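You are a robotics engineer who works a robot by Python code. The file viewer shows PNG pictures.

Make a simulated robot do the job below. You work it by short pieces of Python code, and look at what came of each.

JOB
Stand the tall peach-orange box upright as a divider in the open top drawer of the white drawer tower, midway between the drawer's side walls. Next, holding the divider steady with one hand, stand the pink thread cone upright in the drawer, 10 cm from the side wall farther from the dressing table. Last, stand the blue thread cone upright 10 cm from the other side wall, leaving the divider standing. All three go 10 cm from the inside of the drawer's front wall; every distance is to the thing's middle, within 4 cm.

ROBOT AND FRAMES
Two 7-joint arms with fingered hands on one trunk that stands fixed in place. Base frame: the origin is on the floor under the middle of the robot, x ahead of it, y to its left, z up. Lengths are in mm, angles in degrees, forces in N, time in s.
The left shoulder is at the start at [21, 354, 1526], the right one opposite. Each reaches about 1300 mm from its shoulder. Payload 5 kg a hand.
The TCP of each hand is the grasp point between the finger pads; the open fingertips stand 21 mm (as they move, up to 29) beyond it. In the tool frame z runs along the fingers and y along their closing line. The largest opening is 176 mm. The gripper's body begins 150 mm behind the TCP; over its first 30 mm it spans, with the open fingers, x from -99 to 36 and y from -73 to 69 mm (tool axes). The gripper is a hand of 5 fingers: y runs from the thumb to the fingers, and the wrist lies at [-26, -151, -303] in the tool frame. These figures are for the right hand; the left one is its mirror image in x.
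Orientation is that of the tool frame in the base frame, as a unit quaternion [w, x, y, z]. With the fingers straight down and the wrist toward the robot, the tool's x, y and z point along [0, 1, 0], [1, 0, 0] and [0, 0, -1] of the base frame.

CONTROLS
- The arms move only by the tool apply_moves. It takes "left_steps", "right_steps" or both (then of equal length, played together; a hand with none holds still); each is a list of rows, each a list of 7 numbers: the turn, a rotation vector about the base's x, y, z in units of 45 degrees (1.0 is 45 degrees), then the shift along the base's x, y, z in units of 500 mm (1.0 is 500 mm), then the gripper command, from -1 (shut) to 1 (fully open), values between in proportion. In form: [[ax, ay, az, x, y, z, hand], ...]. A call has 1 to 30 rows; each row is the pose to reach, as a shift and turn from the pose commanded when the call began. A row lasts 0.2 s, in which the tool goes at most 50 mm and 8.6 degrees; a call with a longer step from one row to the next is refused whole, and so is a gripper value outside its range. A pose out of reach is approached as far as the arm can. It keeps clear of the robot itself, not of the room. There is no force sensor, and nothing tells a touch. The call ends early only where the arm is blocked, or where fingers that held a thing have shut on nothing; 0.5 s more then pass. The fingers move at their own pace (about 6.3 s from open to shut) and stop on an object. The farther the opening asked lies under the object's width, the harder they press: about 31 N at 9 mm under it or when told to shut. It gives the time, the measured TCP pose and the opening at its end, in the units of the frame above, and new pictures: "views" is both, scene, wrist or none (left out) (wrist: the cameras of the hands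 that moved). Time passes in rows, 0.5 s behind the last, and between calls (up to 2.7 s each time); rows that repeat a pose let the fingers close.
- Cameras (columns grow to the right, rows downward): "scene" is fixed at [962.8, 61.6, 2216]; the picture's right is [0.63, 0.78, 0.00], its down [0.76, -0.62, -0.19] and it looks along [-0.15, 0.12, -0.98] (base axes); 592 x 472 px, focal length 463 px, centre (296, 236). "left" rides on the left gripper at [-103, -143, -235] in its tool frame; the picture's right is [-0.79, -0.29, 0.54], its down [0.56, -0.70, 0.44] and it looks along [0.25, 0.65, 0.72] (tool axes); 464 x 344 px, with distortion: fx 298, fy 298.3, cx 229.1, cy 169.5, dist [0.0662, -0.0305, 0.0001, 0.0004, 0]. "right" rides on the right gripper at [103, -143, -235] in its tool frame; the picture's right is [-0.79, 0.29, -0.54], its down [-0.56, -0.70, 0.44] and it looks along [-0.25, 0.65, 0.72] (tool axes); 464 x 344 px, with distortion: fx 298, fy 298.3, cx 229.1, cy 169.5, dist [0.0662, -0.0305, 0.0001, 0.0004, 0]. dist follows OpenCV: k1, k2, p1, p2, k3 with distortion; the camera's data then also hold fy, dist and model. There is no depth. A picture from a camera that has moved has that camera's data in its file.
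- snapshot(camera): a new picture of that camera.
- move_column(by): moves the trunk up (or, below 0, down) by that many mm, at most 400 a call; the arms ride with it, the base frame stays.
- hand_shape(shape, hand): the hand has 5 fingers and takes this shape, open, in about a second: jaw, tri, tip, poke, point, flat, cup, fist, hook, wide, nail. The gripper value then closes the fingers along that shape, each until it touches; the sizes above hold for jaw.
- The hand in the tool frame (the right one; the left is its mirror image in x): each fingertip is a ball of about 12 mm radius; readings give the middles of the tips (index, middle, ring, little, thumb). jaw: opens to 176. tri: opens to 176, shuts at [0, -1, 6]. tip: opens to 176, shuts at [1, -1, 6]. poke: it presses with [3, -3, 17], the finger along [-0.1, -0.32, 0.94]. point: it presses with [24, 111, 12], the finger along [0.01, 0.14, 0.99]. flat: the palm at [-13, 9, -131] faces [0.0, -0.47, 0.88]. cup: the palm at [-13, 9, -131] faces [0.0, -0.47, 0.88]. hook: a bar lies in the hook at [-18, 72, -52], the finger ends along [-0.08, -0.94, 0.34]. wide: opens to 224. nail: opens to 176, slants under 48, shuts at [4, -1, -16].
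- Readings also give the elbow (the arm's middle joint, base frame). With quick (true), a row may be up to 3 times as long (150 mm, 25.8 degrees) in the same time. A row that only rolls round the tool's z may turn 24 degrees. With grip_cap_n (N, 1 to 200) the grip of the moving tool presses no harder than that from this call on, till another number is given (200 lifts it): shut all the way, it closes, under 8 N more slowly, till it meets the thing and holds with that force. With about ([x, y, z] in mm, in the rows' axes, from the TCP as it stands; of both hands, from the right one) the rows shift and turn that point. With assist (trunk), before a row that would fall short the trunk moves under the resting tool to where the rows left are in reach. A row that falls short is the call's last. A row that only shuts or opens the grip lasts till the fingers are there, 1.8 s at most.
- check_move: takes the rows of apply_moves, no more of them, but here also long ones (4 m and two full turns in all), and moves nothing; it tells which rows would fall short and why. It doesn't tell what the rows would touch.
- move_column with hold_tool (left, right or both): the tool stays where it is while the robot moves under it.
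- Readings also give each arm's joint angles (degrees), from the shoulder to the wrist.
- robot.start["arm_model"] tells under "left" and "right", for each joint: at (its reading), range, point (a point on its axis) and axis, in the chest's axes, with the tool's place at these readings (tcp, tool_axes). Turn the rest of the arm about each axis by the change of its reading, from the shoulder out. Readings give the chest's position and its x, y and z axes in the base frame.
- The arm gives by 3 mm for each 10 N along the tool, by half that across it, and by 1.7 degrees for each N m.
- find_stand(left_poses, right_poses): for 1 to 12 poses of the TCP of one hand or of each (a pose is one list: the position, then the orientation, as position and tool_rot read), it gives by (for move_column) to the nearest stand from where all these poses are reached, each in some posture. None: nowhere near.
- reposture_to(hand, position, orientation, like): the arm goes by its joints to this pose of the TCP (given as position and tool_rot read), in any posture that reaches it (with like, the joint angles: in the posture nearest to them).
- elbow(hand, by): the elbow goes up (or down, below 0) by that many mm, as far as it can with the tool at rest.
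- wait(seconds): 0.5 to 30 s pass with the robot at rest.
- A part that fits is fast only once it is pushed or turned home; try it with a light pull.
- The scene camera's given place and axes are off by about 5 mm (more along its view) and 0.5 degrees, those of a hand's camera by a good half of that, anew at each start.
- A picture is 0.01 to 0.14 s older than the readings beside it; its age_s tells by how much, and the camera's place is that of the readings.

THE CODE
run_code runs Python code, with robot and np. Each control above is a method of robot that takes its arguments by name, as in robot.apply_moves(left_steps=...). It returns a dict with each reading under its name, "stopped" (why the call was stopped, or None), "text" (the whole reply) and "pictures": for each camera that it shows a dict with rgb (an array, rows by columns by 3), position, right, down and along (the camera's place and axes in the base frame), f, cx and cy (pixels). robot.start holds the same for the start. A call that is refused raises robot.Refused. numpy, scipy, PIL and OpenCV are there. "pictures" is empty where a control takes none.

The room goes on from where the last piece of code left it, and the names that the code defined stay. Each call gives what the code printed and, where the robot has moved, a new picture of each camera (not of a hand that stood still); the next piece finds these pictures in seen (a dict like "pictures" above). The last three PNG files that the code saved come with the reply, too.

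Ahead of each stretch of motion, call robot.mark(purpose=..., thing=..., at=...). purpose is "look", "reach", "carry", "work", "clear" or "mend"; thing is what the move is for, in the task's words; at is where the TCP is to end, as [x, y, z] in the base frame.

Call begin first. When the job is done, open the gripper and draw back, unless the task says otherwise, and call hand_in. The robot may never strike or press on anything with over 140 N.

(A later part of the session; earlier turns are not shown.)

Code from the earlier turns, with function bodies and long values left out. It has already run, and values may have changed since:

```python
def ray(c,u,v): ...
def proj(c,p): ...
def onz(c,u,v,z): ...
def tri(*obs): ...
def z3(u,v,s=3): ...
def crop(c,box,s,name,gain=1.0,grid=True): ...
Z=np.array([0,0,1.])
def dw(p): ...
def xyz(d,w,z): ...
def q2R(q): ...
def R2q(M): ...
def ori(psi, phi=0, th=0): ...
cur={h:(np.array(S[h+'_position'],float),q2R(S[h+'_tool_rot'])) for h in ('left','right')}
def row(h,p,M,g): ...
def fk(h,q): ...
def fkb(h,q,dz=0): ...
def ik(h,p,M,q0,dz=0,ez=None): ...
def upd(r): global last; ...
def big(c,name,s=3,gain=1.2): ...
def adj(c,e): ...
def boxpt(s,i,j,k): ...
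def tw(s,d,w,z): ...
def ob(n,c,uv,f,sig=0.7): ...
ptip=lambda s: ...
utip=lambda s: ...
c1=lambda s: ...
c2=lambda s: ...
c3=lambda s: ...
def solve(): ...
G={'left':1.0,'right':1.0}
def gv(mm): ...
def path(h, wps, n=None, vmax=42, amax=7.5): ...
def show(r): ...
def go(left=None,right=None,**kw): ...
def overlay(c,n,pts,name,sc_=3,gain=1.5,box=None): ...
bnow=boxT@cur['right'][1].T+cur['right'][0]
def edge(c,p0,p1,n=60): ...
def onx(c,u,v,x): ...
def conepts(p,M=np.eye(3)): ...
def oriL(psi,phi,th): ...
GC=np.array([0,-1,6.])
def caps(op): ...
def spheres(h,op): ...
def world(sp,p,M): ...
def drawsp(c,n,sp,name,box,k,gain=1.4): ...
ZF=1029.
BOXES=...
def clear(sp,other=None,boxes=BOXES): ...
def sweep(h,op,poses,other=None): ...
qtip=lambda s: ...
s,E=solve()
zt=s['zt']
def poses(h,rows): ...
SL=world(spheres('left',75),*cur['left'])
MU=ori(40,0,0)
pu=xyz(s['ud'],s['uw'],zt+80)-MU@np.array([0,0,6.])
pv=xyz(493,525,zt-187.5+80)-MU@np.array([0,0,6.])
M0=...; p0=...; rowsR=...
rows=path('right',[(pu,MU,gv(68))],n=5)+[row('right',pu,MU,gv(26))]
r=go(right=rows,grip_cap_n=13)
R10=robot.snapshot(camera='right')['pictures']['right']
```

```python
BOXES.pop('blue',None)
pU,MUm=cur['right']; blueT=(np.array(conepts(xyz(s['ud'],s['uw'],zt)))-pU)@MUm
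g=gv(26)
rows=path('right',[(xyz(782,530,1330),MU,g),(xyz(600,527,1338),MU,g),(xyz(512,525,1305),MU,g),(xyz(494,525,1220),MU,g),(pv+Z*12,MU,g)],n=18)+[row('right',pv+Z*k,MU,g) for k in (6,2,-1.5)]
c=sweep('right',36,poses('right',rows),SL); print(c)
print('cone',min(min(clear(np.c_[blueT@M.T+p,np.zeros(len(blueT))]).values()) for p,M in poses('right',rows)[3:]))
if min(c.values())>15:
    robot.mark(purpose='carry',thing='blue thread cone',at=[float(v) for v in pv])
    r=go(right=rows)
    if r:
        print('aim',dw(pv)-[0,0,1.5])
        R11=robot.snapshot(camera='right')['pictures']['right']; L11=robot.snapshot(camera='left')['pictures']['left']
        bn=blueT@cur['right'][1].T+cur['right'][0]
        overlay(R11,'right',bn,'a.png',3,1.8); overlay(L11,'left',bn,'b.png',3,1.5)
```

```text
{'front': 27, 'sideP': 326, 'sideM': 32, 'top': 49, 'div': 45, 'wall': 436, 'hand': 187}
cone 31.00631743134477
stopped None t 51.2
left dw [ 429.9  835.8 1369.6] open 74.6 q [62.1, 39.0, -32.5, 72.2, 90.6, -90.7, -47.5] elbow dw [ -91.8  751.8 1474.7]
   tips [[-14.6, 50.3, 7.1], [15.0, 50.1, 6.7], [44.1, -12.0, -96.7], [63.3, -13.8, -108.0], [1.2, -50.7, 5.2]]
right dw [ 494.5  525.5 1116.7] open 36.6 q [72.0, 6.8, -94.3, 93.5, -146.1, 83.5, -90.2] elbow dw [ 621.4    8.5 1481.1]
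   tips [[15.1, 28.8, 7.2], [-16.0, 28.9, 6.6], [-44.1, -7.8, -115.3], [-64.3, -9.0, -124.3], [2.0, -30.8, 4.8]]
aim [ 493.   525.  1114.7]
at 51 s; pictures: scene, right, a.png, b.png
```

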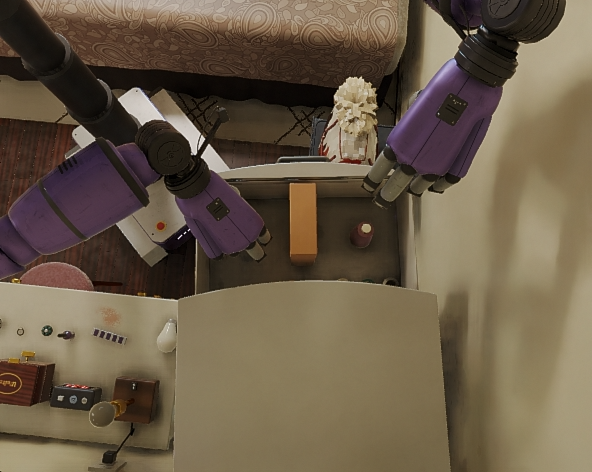

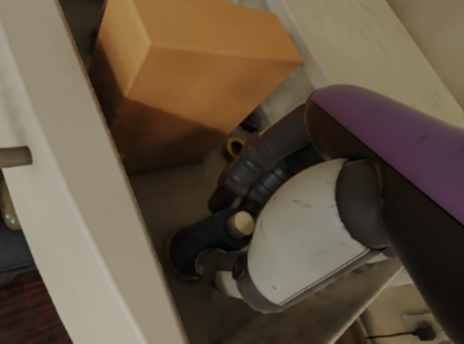

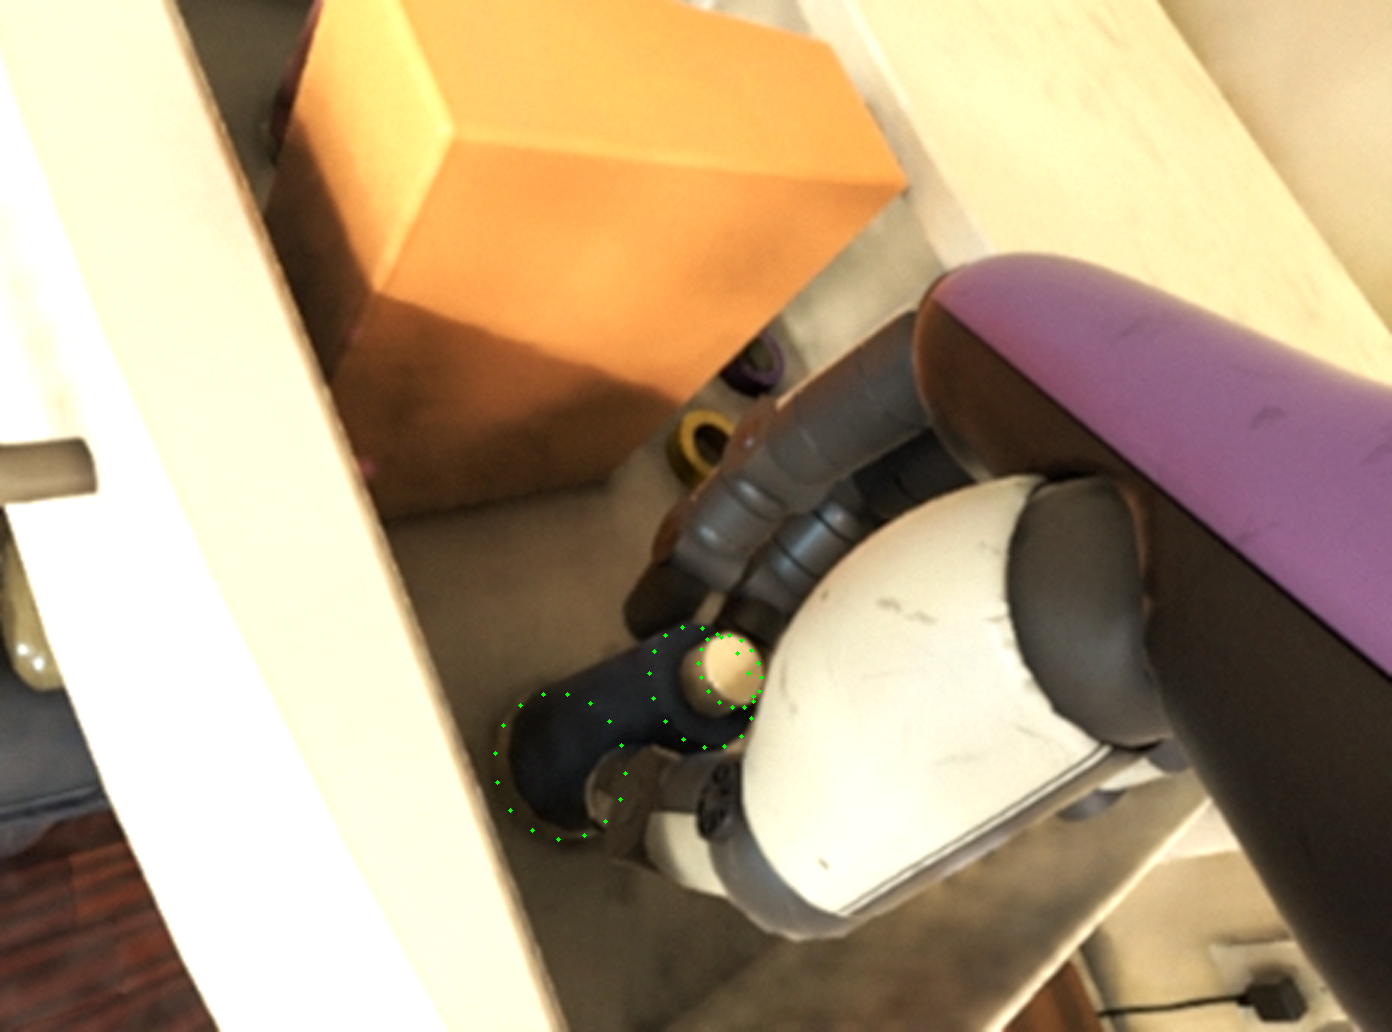

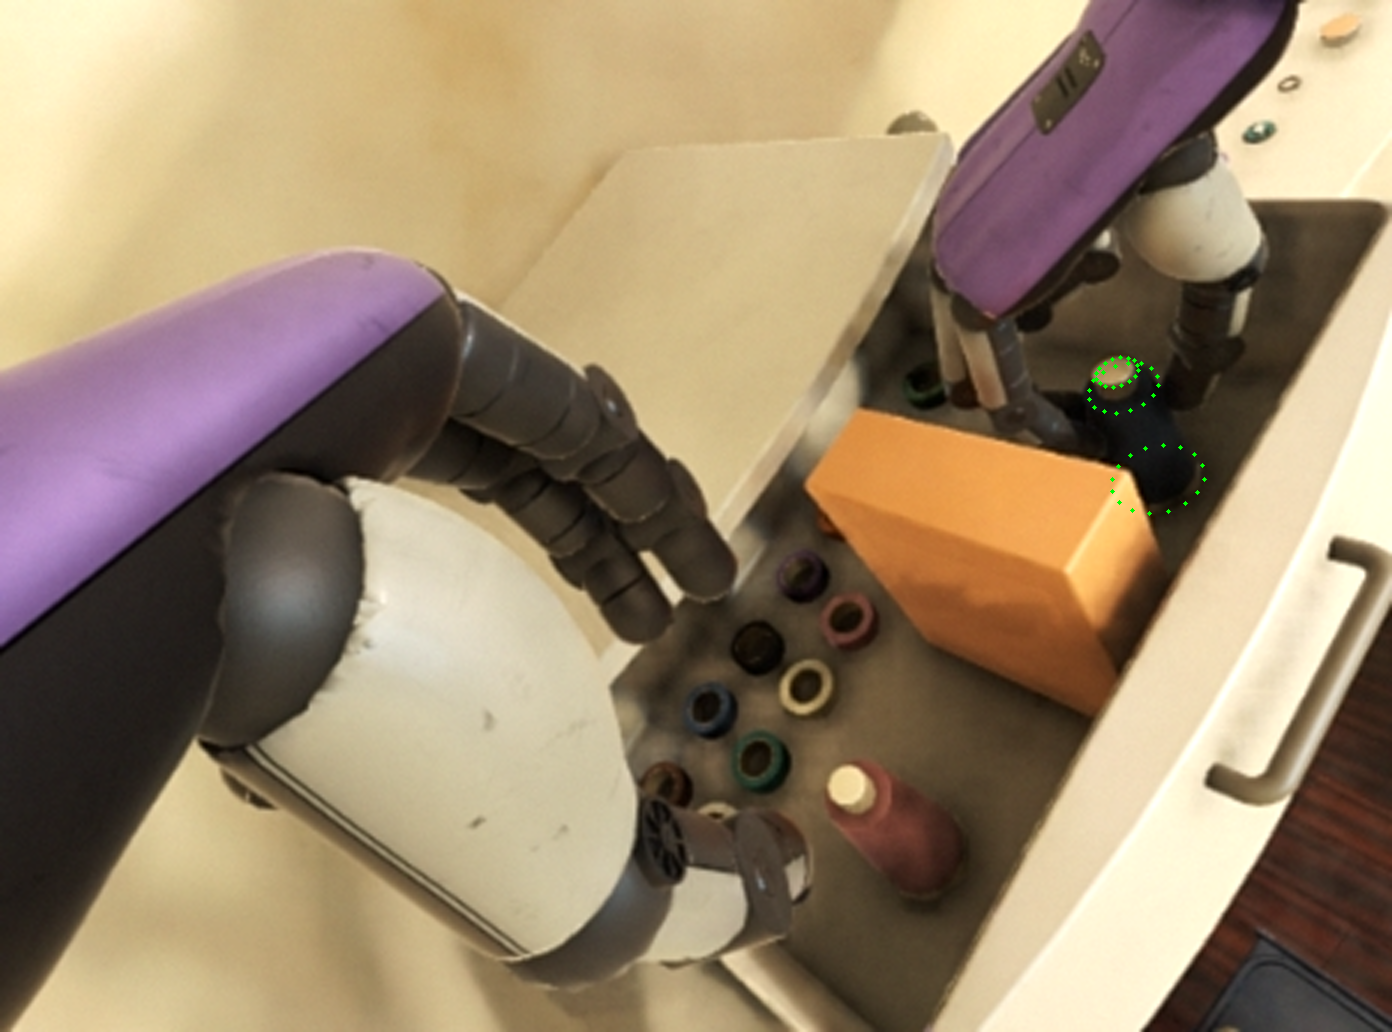

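```python
p0,M0=cur['right']; park=xyz(450,450,1375)
robot.mark(purpose='clear',thing='blue thread cone',at=[float(v) for v in park])
G['right']=gv(60)
rows=[[0,0,0,0,0,0,gv(60)]]+path('right',[(p0+Z*50,M0,gv(60)),(p0+xyz(-1,-2,140),M0,gv(64)),(park,M0,gv(100))],n=12)
c=sweep('right',66,poses('right',rows),SL); print(c)
r=go(right=rows)
F={c:robot.snapshot(camera=c)['pictures'][c] for c in ('scene','left','right')}
crop(F['scene'],(180,150,440,310),5,'a.png',1.6); big(F['left'],'b.png',3,1.5); big(F['right'],'c.png',3,1.5)
```

```text
{'front': 22, 'sideP': 318, 'sideM': 34, 'top': 42, 'div': 37, 'wall': 468, 'hand': 188}
stopped None t 55.1
left dw [ 430.1  836.3 1369.4] open 74.6 q [62.2, 39.0, -32.5, 72.2, 90.7, -90.8, -47.4] elbow dw [ -92.1  754.7 1478.2]
   tips [[-14.6, 50.3, 7.1], [15.0, 50.1, 6.7], [44.1, -12.0, -96.7], [63.3, -13.8, -108.0], [1.2, -50.7, 5.2]]
right dw [ 450.1  451.7 1374.6] open 99.1 q [89.3, 10.3, -83.6, 112.4, -126.3, 100.7, -85.8] elbow dw [ 659.1   -4.7 1631.4]
   tips [[16.1, 61.7, 6.8], [-15.5, 62.1, 6.0], [-43.9, -12.0, -96.7], [-64.2, -14.2, -108.0], [-0.8, -63.9, 5.4]]
at 55 s; pictures: scene, right, a.png, b.png, c.png
```

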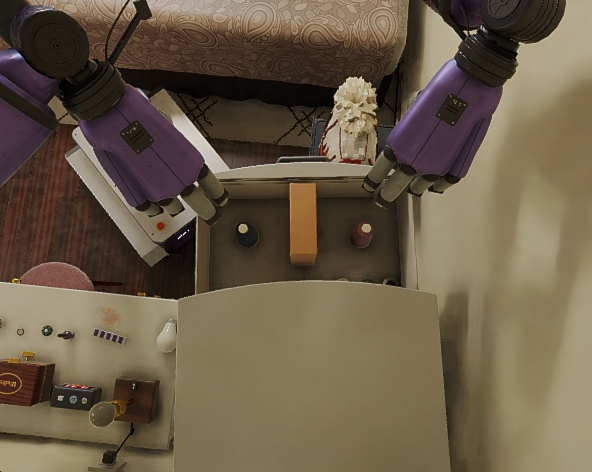

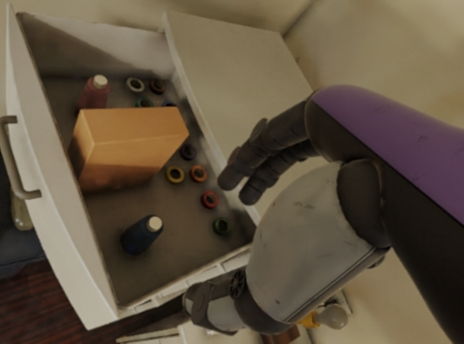

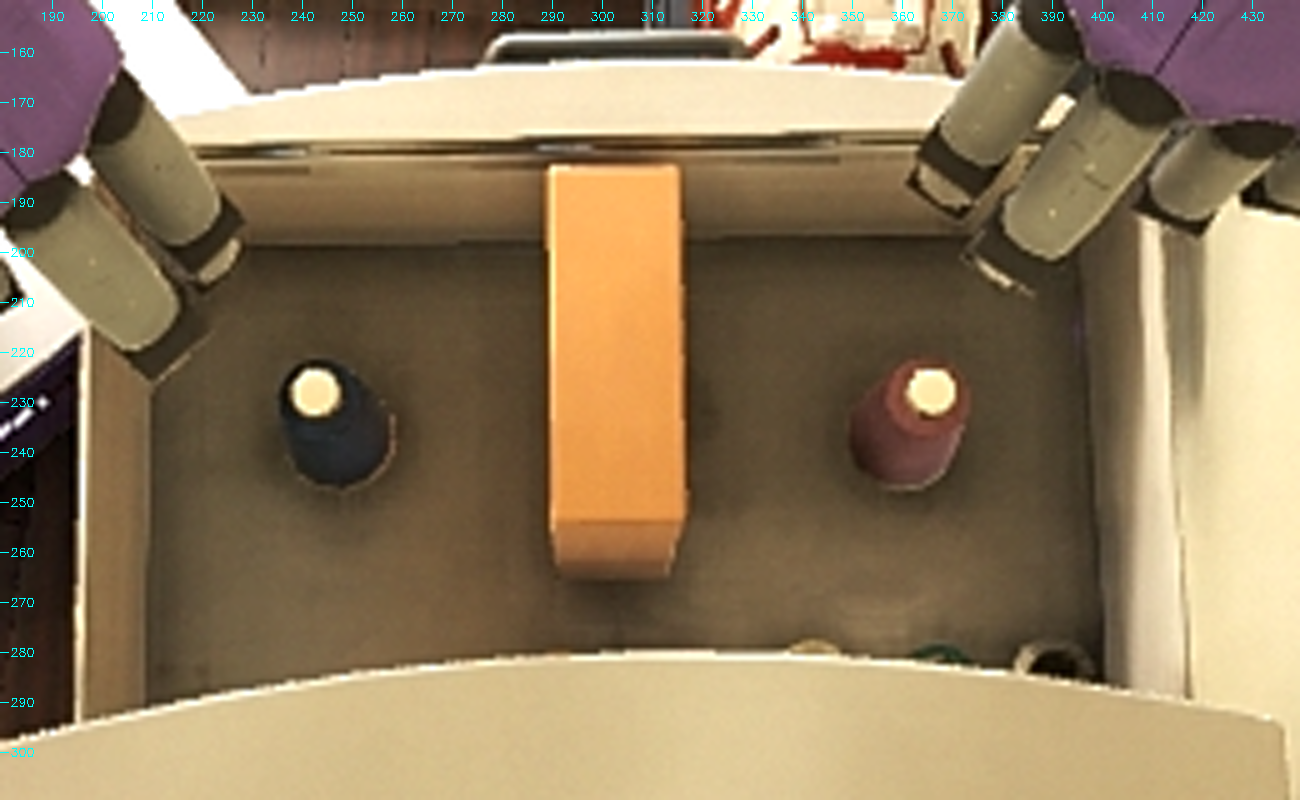

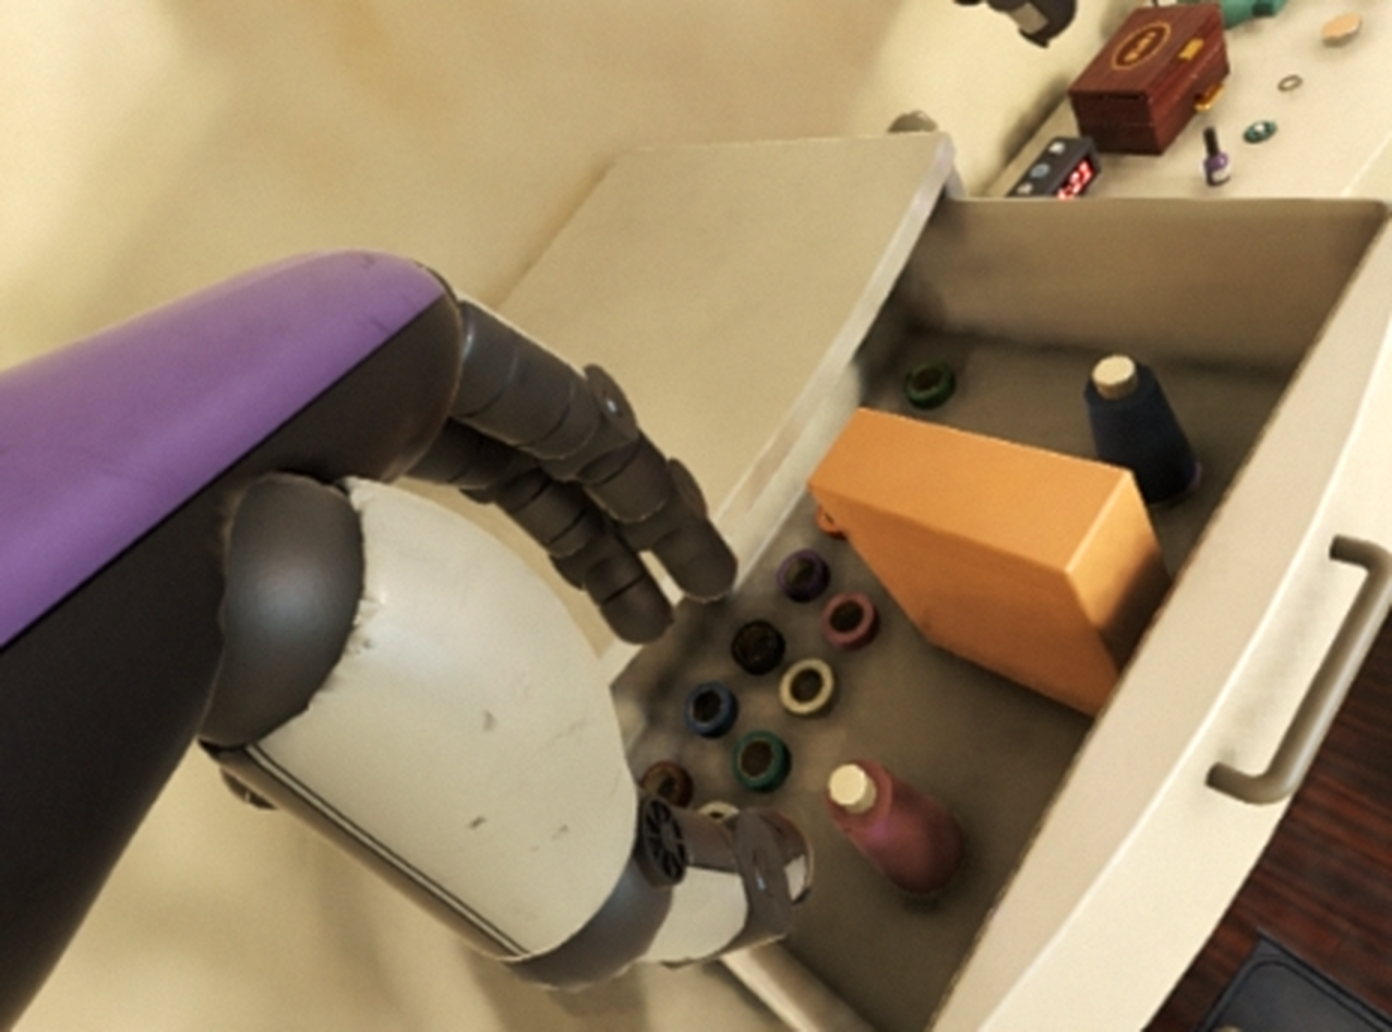

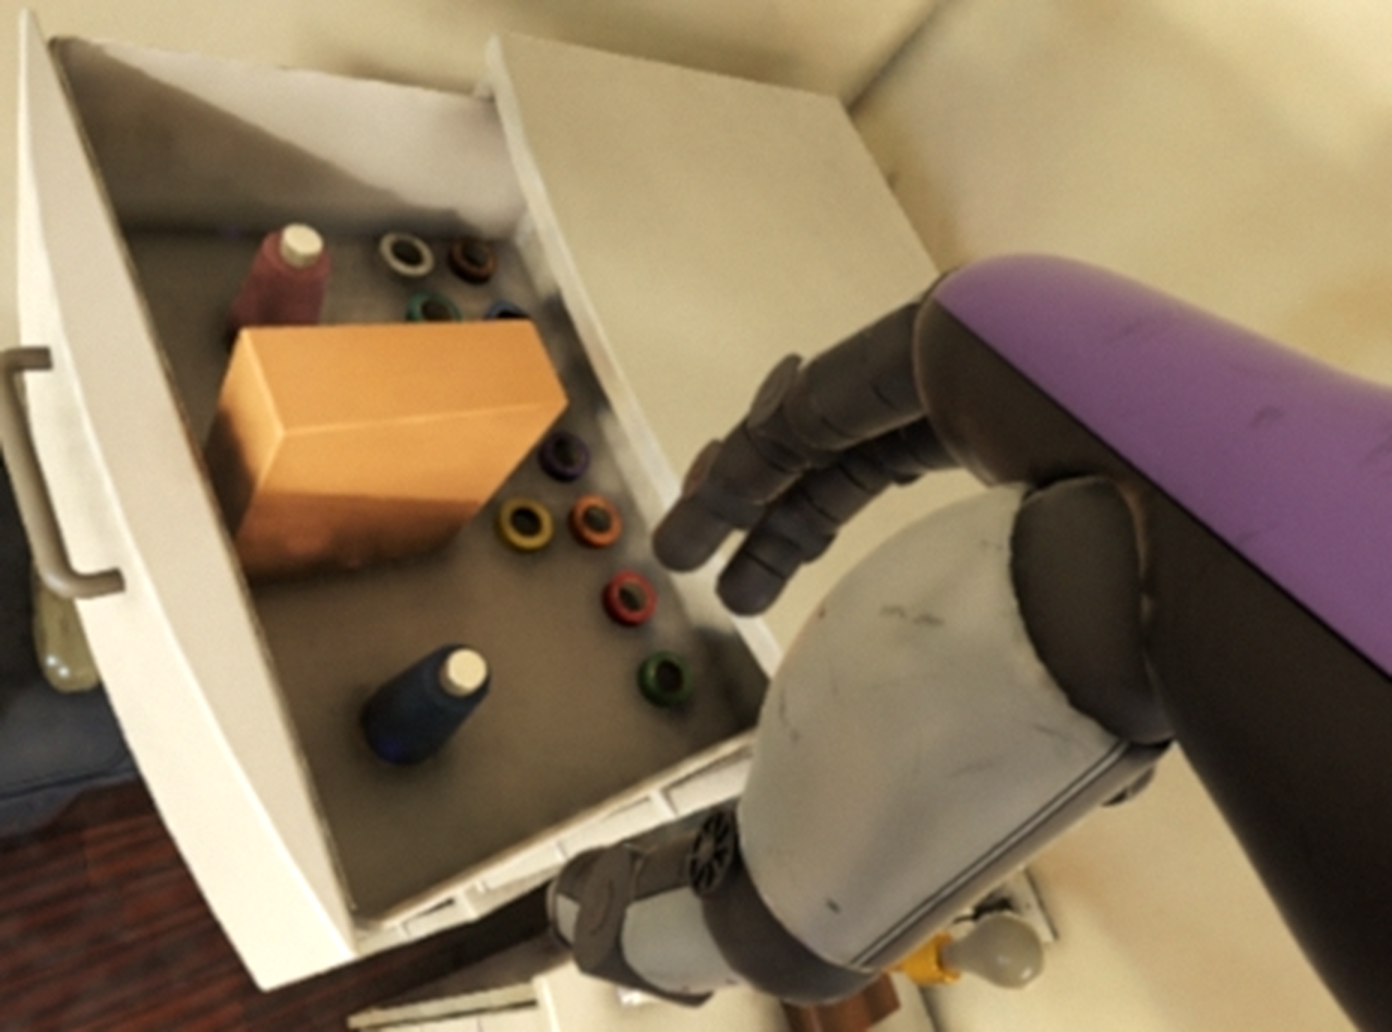

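```python
C={k:adj(F[k],E[k]) for k in F}
pp=dw(tri((C['scene'],365.8,227.8),(C['left'],*z3(850,785)),(C['right'],*z3(303,240)))[0])
pb=dw(tri((C['scene'],242.6,227.7),(C['left'],*z3(1113,369)),(C['right'],*z3(467,669)))[0])
px=dw(np.mean([tri((C['scene'],289.3,183),(C['left'],*z3(1129,472)),(C['right'],*z3(283,433)))[0],tri((C['scene'],316.6,253.3),(C['left'],*z3(806,485)),(C['right'],*z3(530,321)))[0]],0))
print('pink: side',round(s['dw1']-pp[1]),'front',round(pp[0]-s['dd0']),'height',round(pp[2]-1030))
print('blue: side',round(pb[1]-s['dw0']),'front',round(pb[0]-s['dd0']),'height',round(pb[2]-1030))
print('box: off middle',round(px[1]-(s['dw0']+s['dw1'])/2),'front',round(px[0]-s['dd0']),'height',round(px[2]-1030))
```

```text
pink: side 101 front 111 height 115
blue: side 101 front 105 height 117
box: off middle -5 front 103 height 201
at 55 s; pictures: none, as the robot has not moved
```

Request:
hand_in()

```text
Handed in.
```

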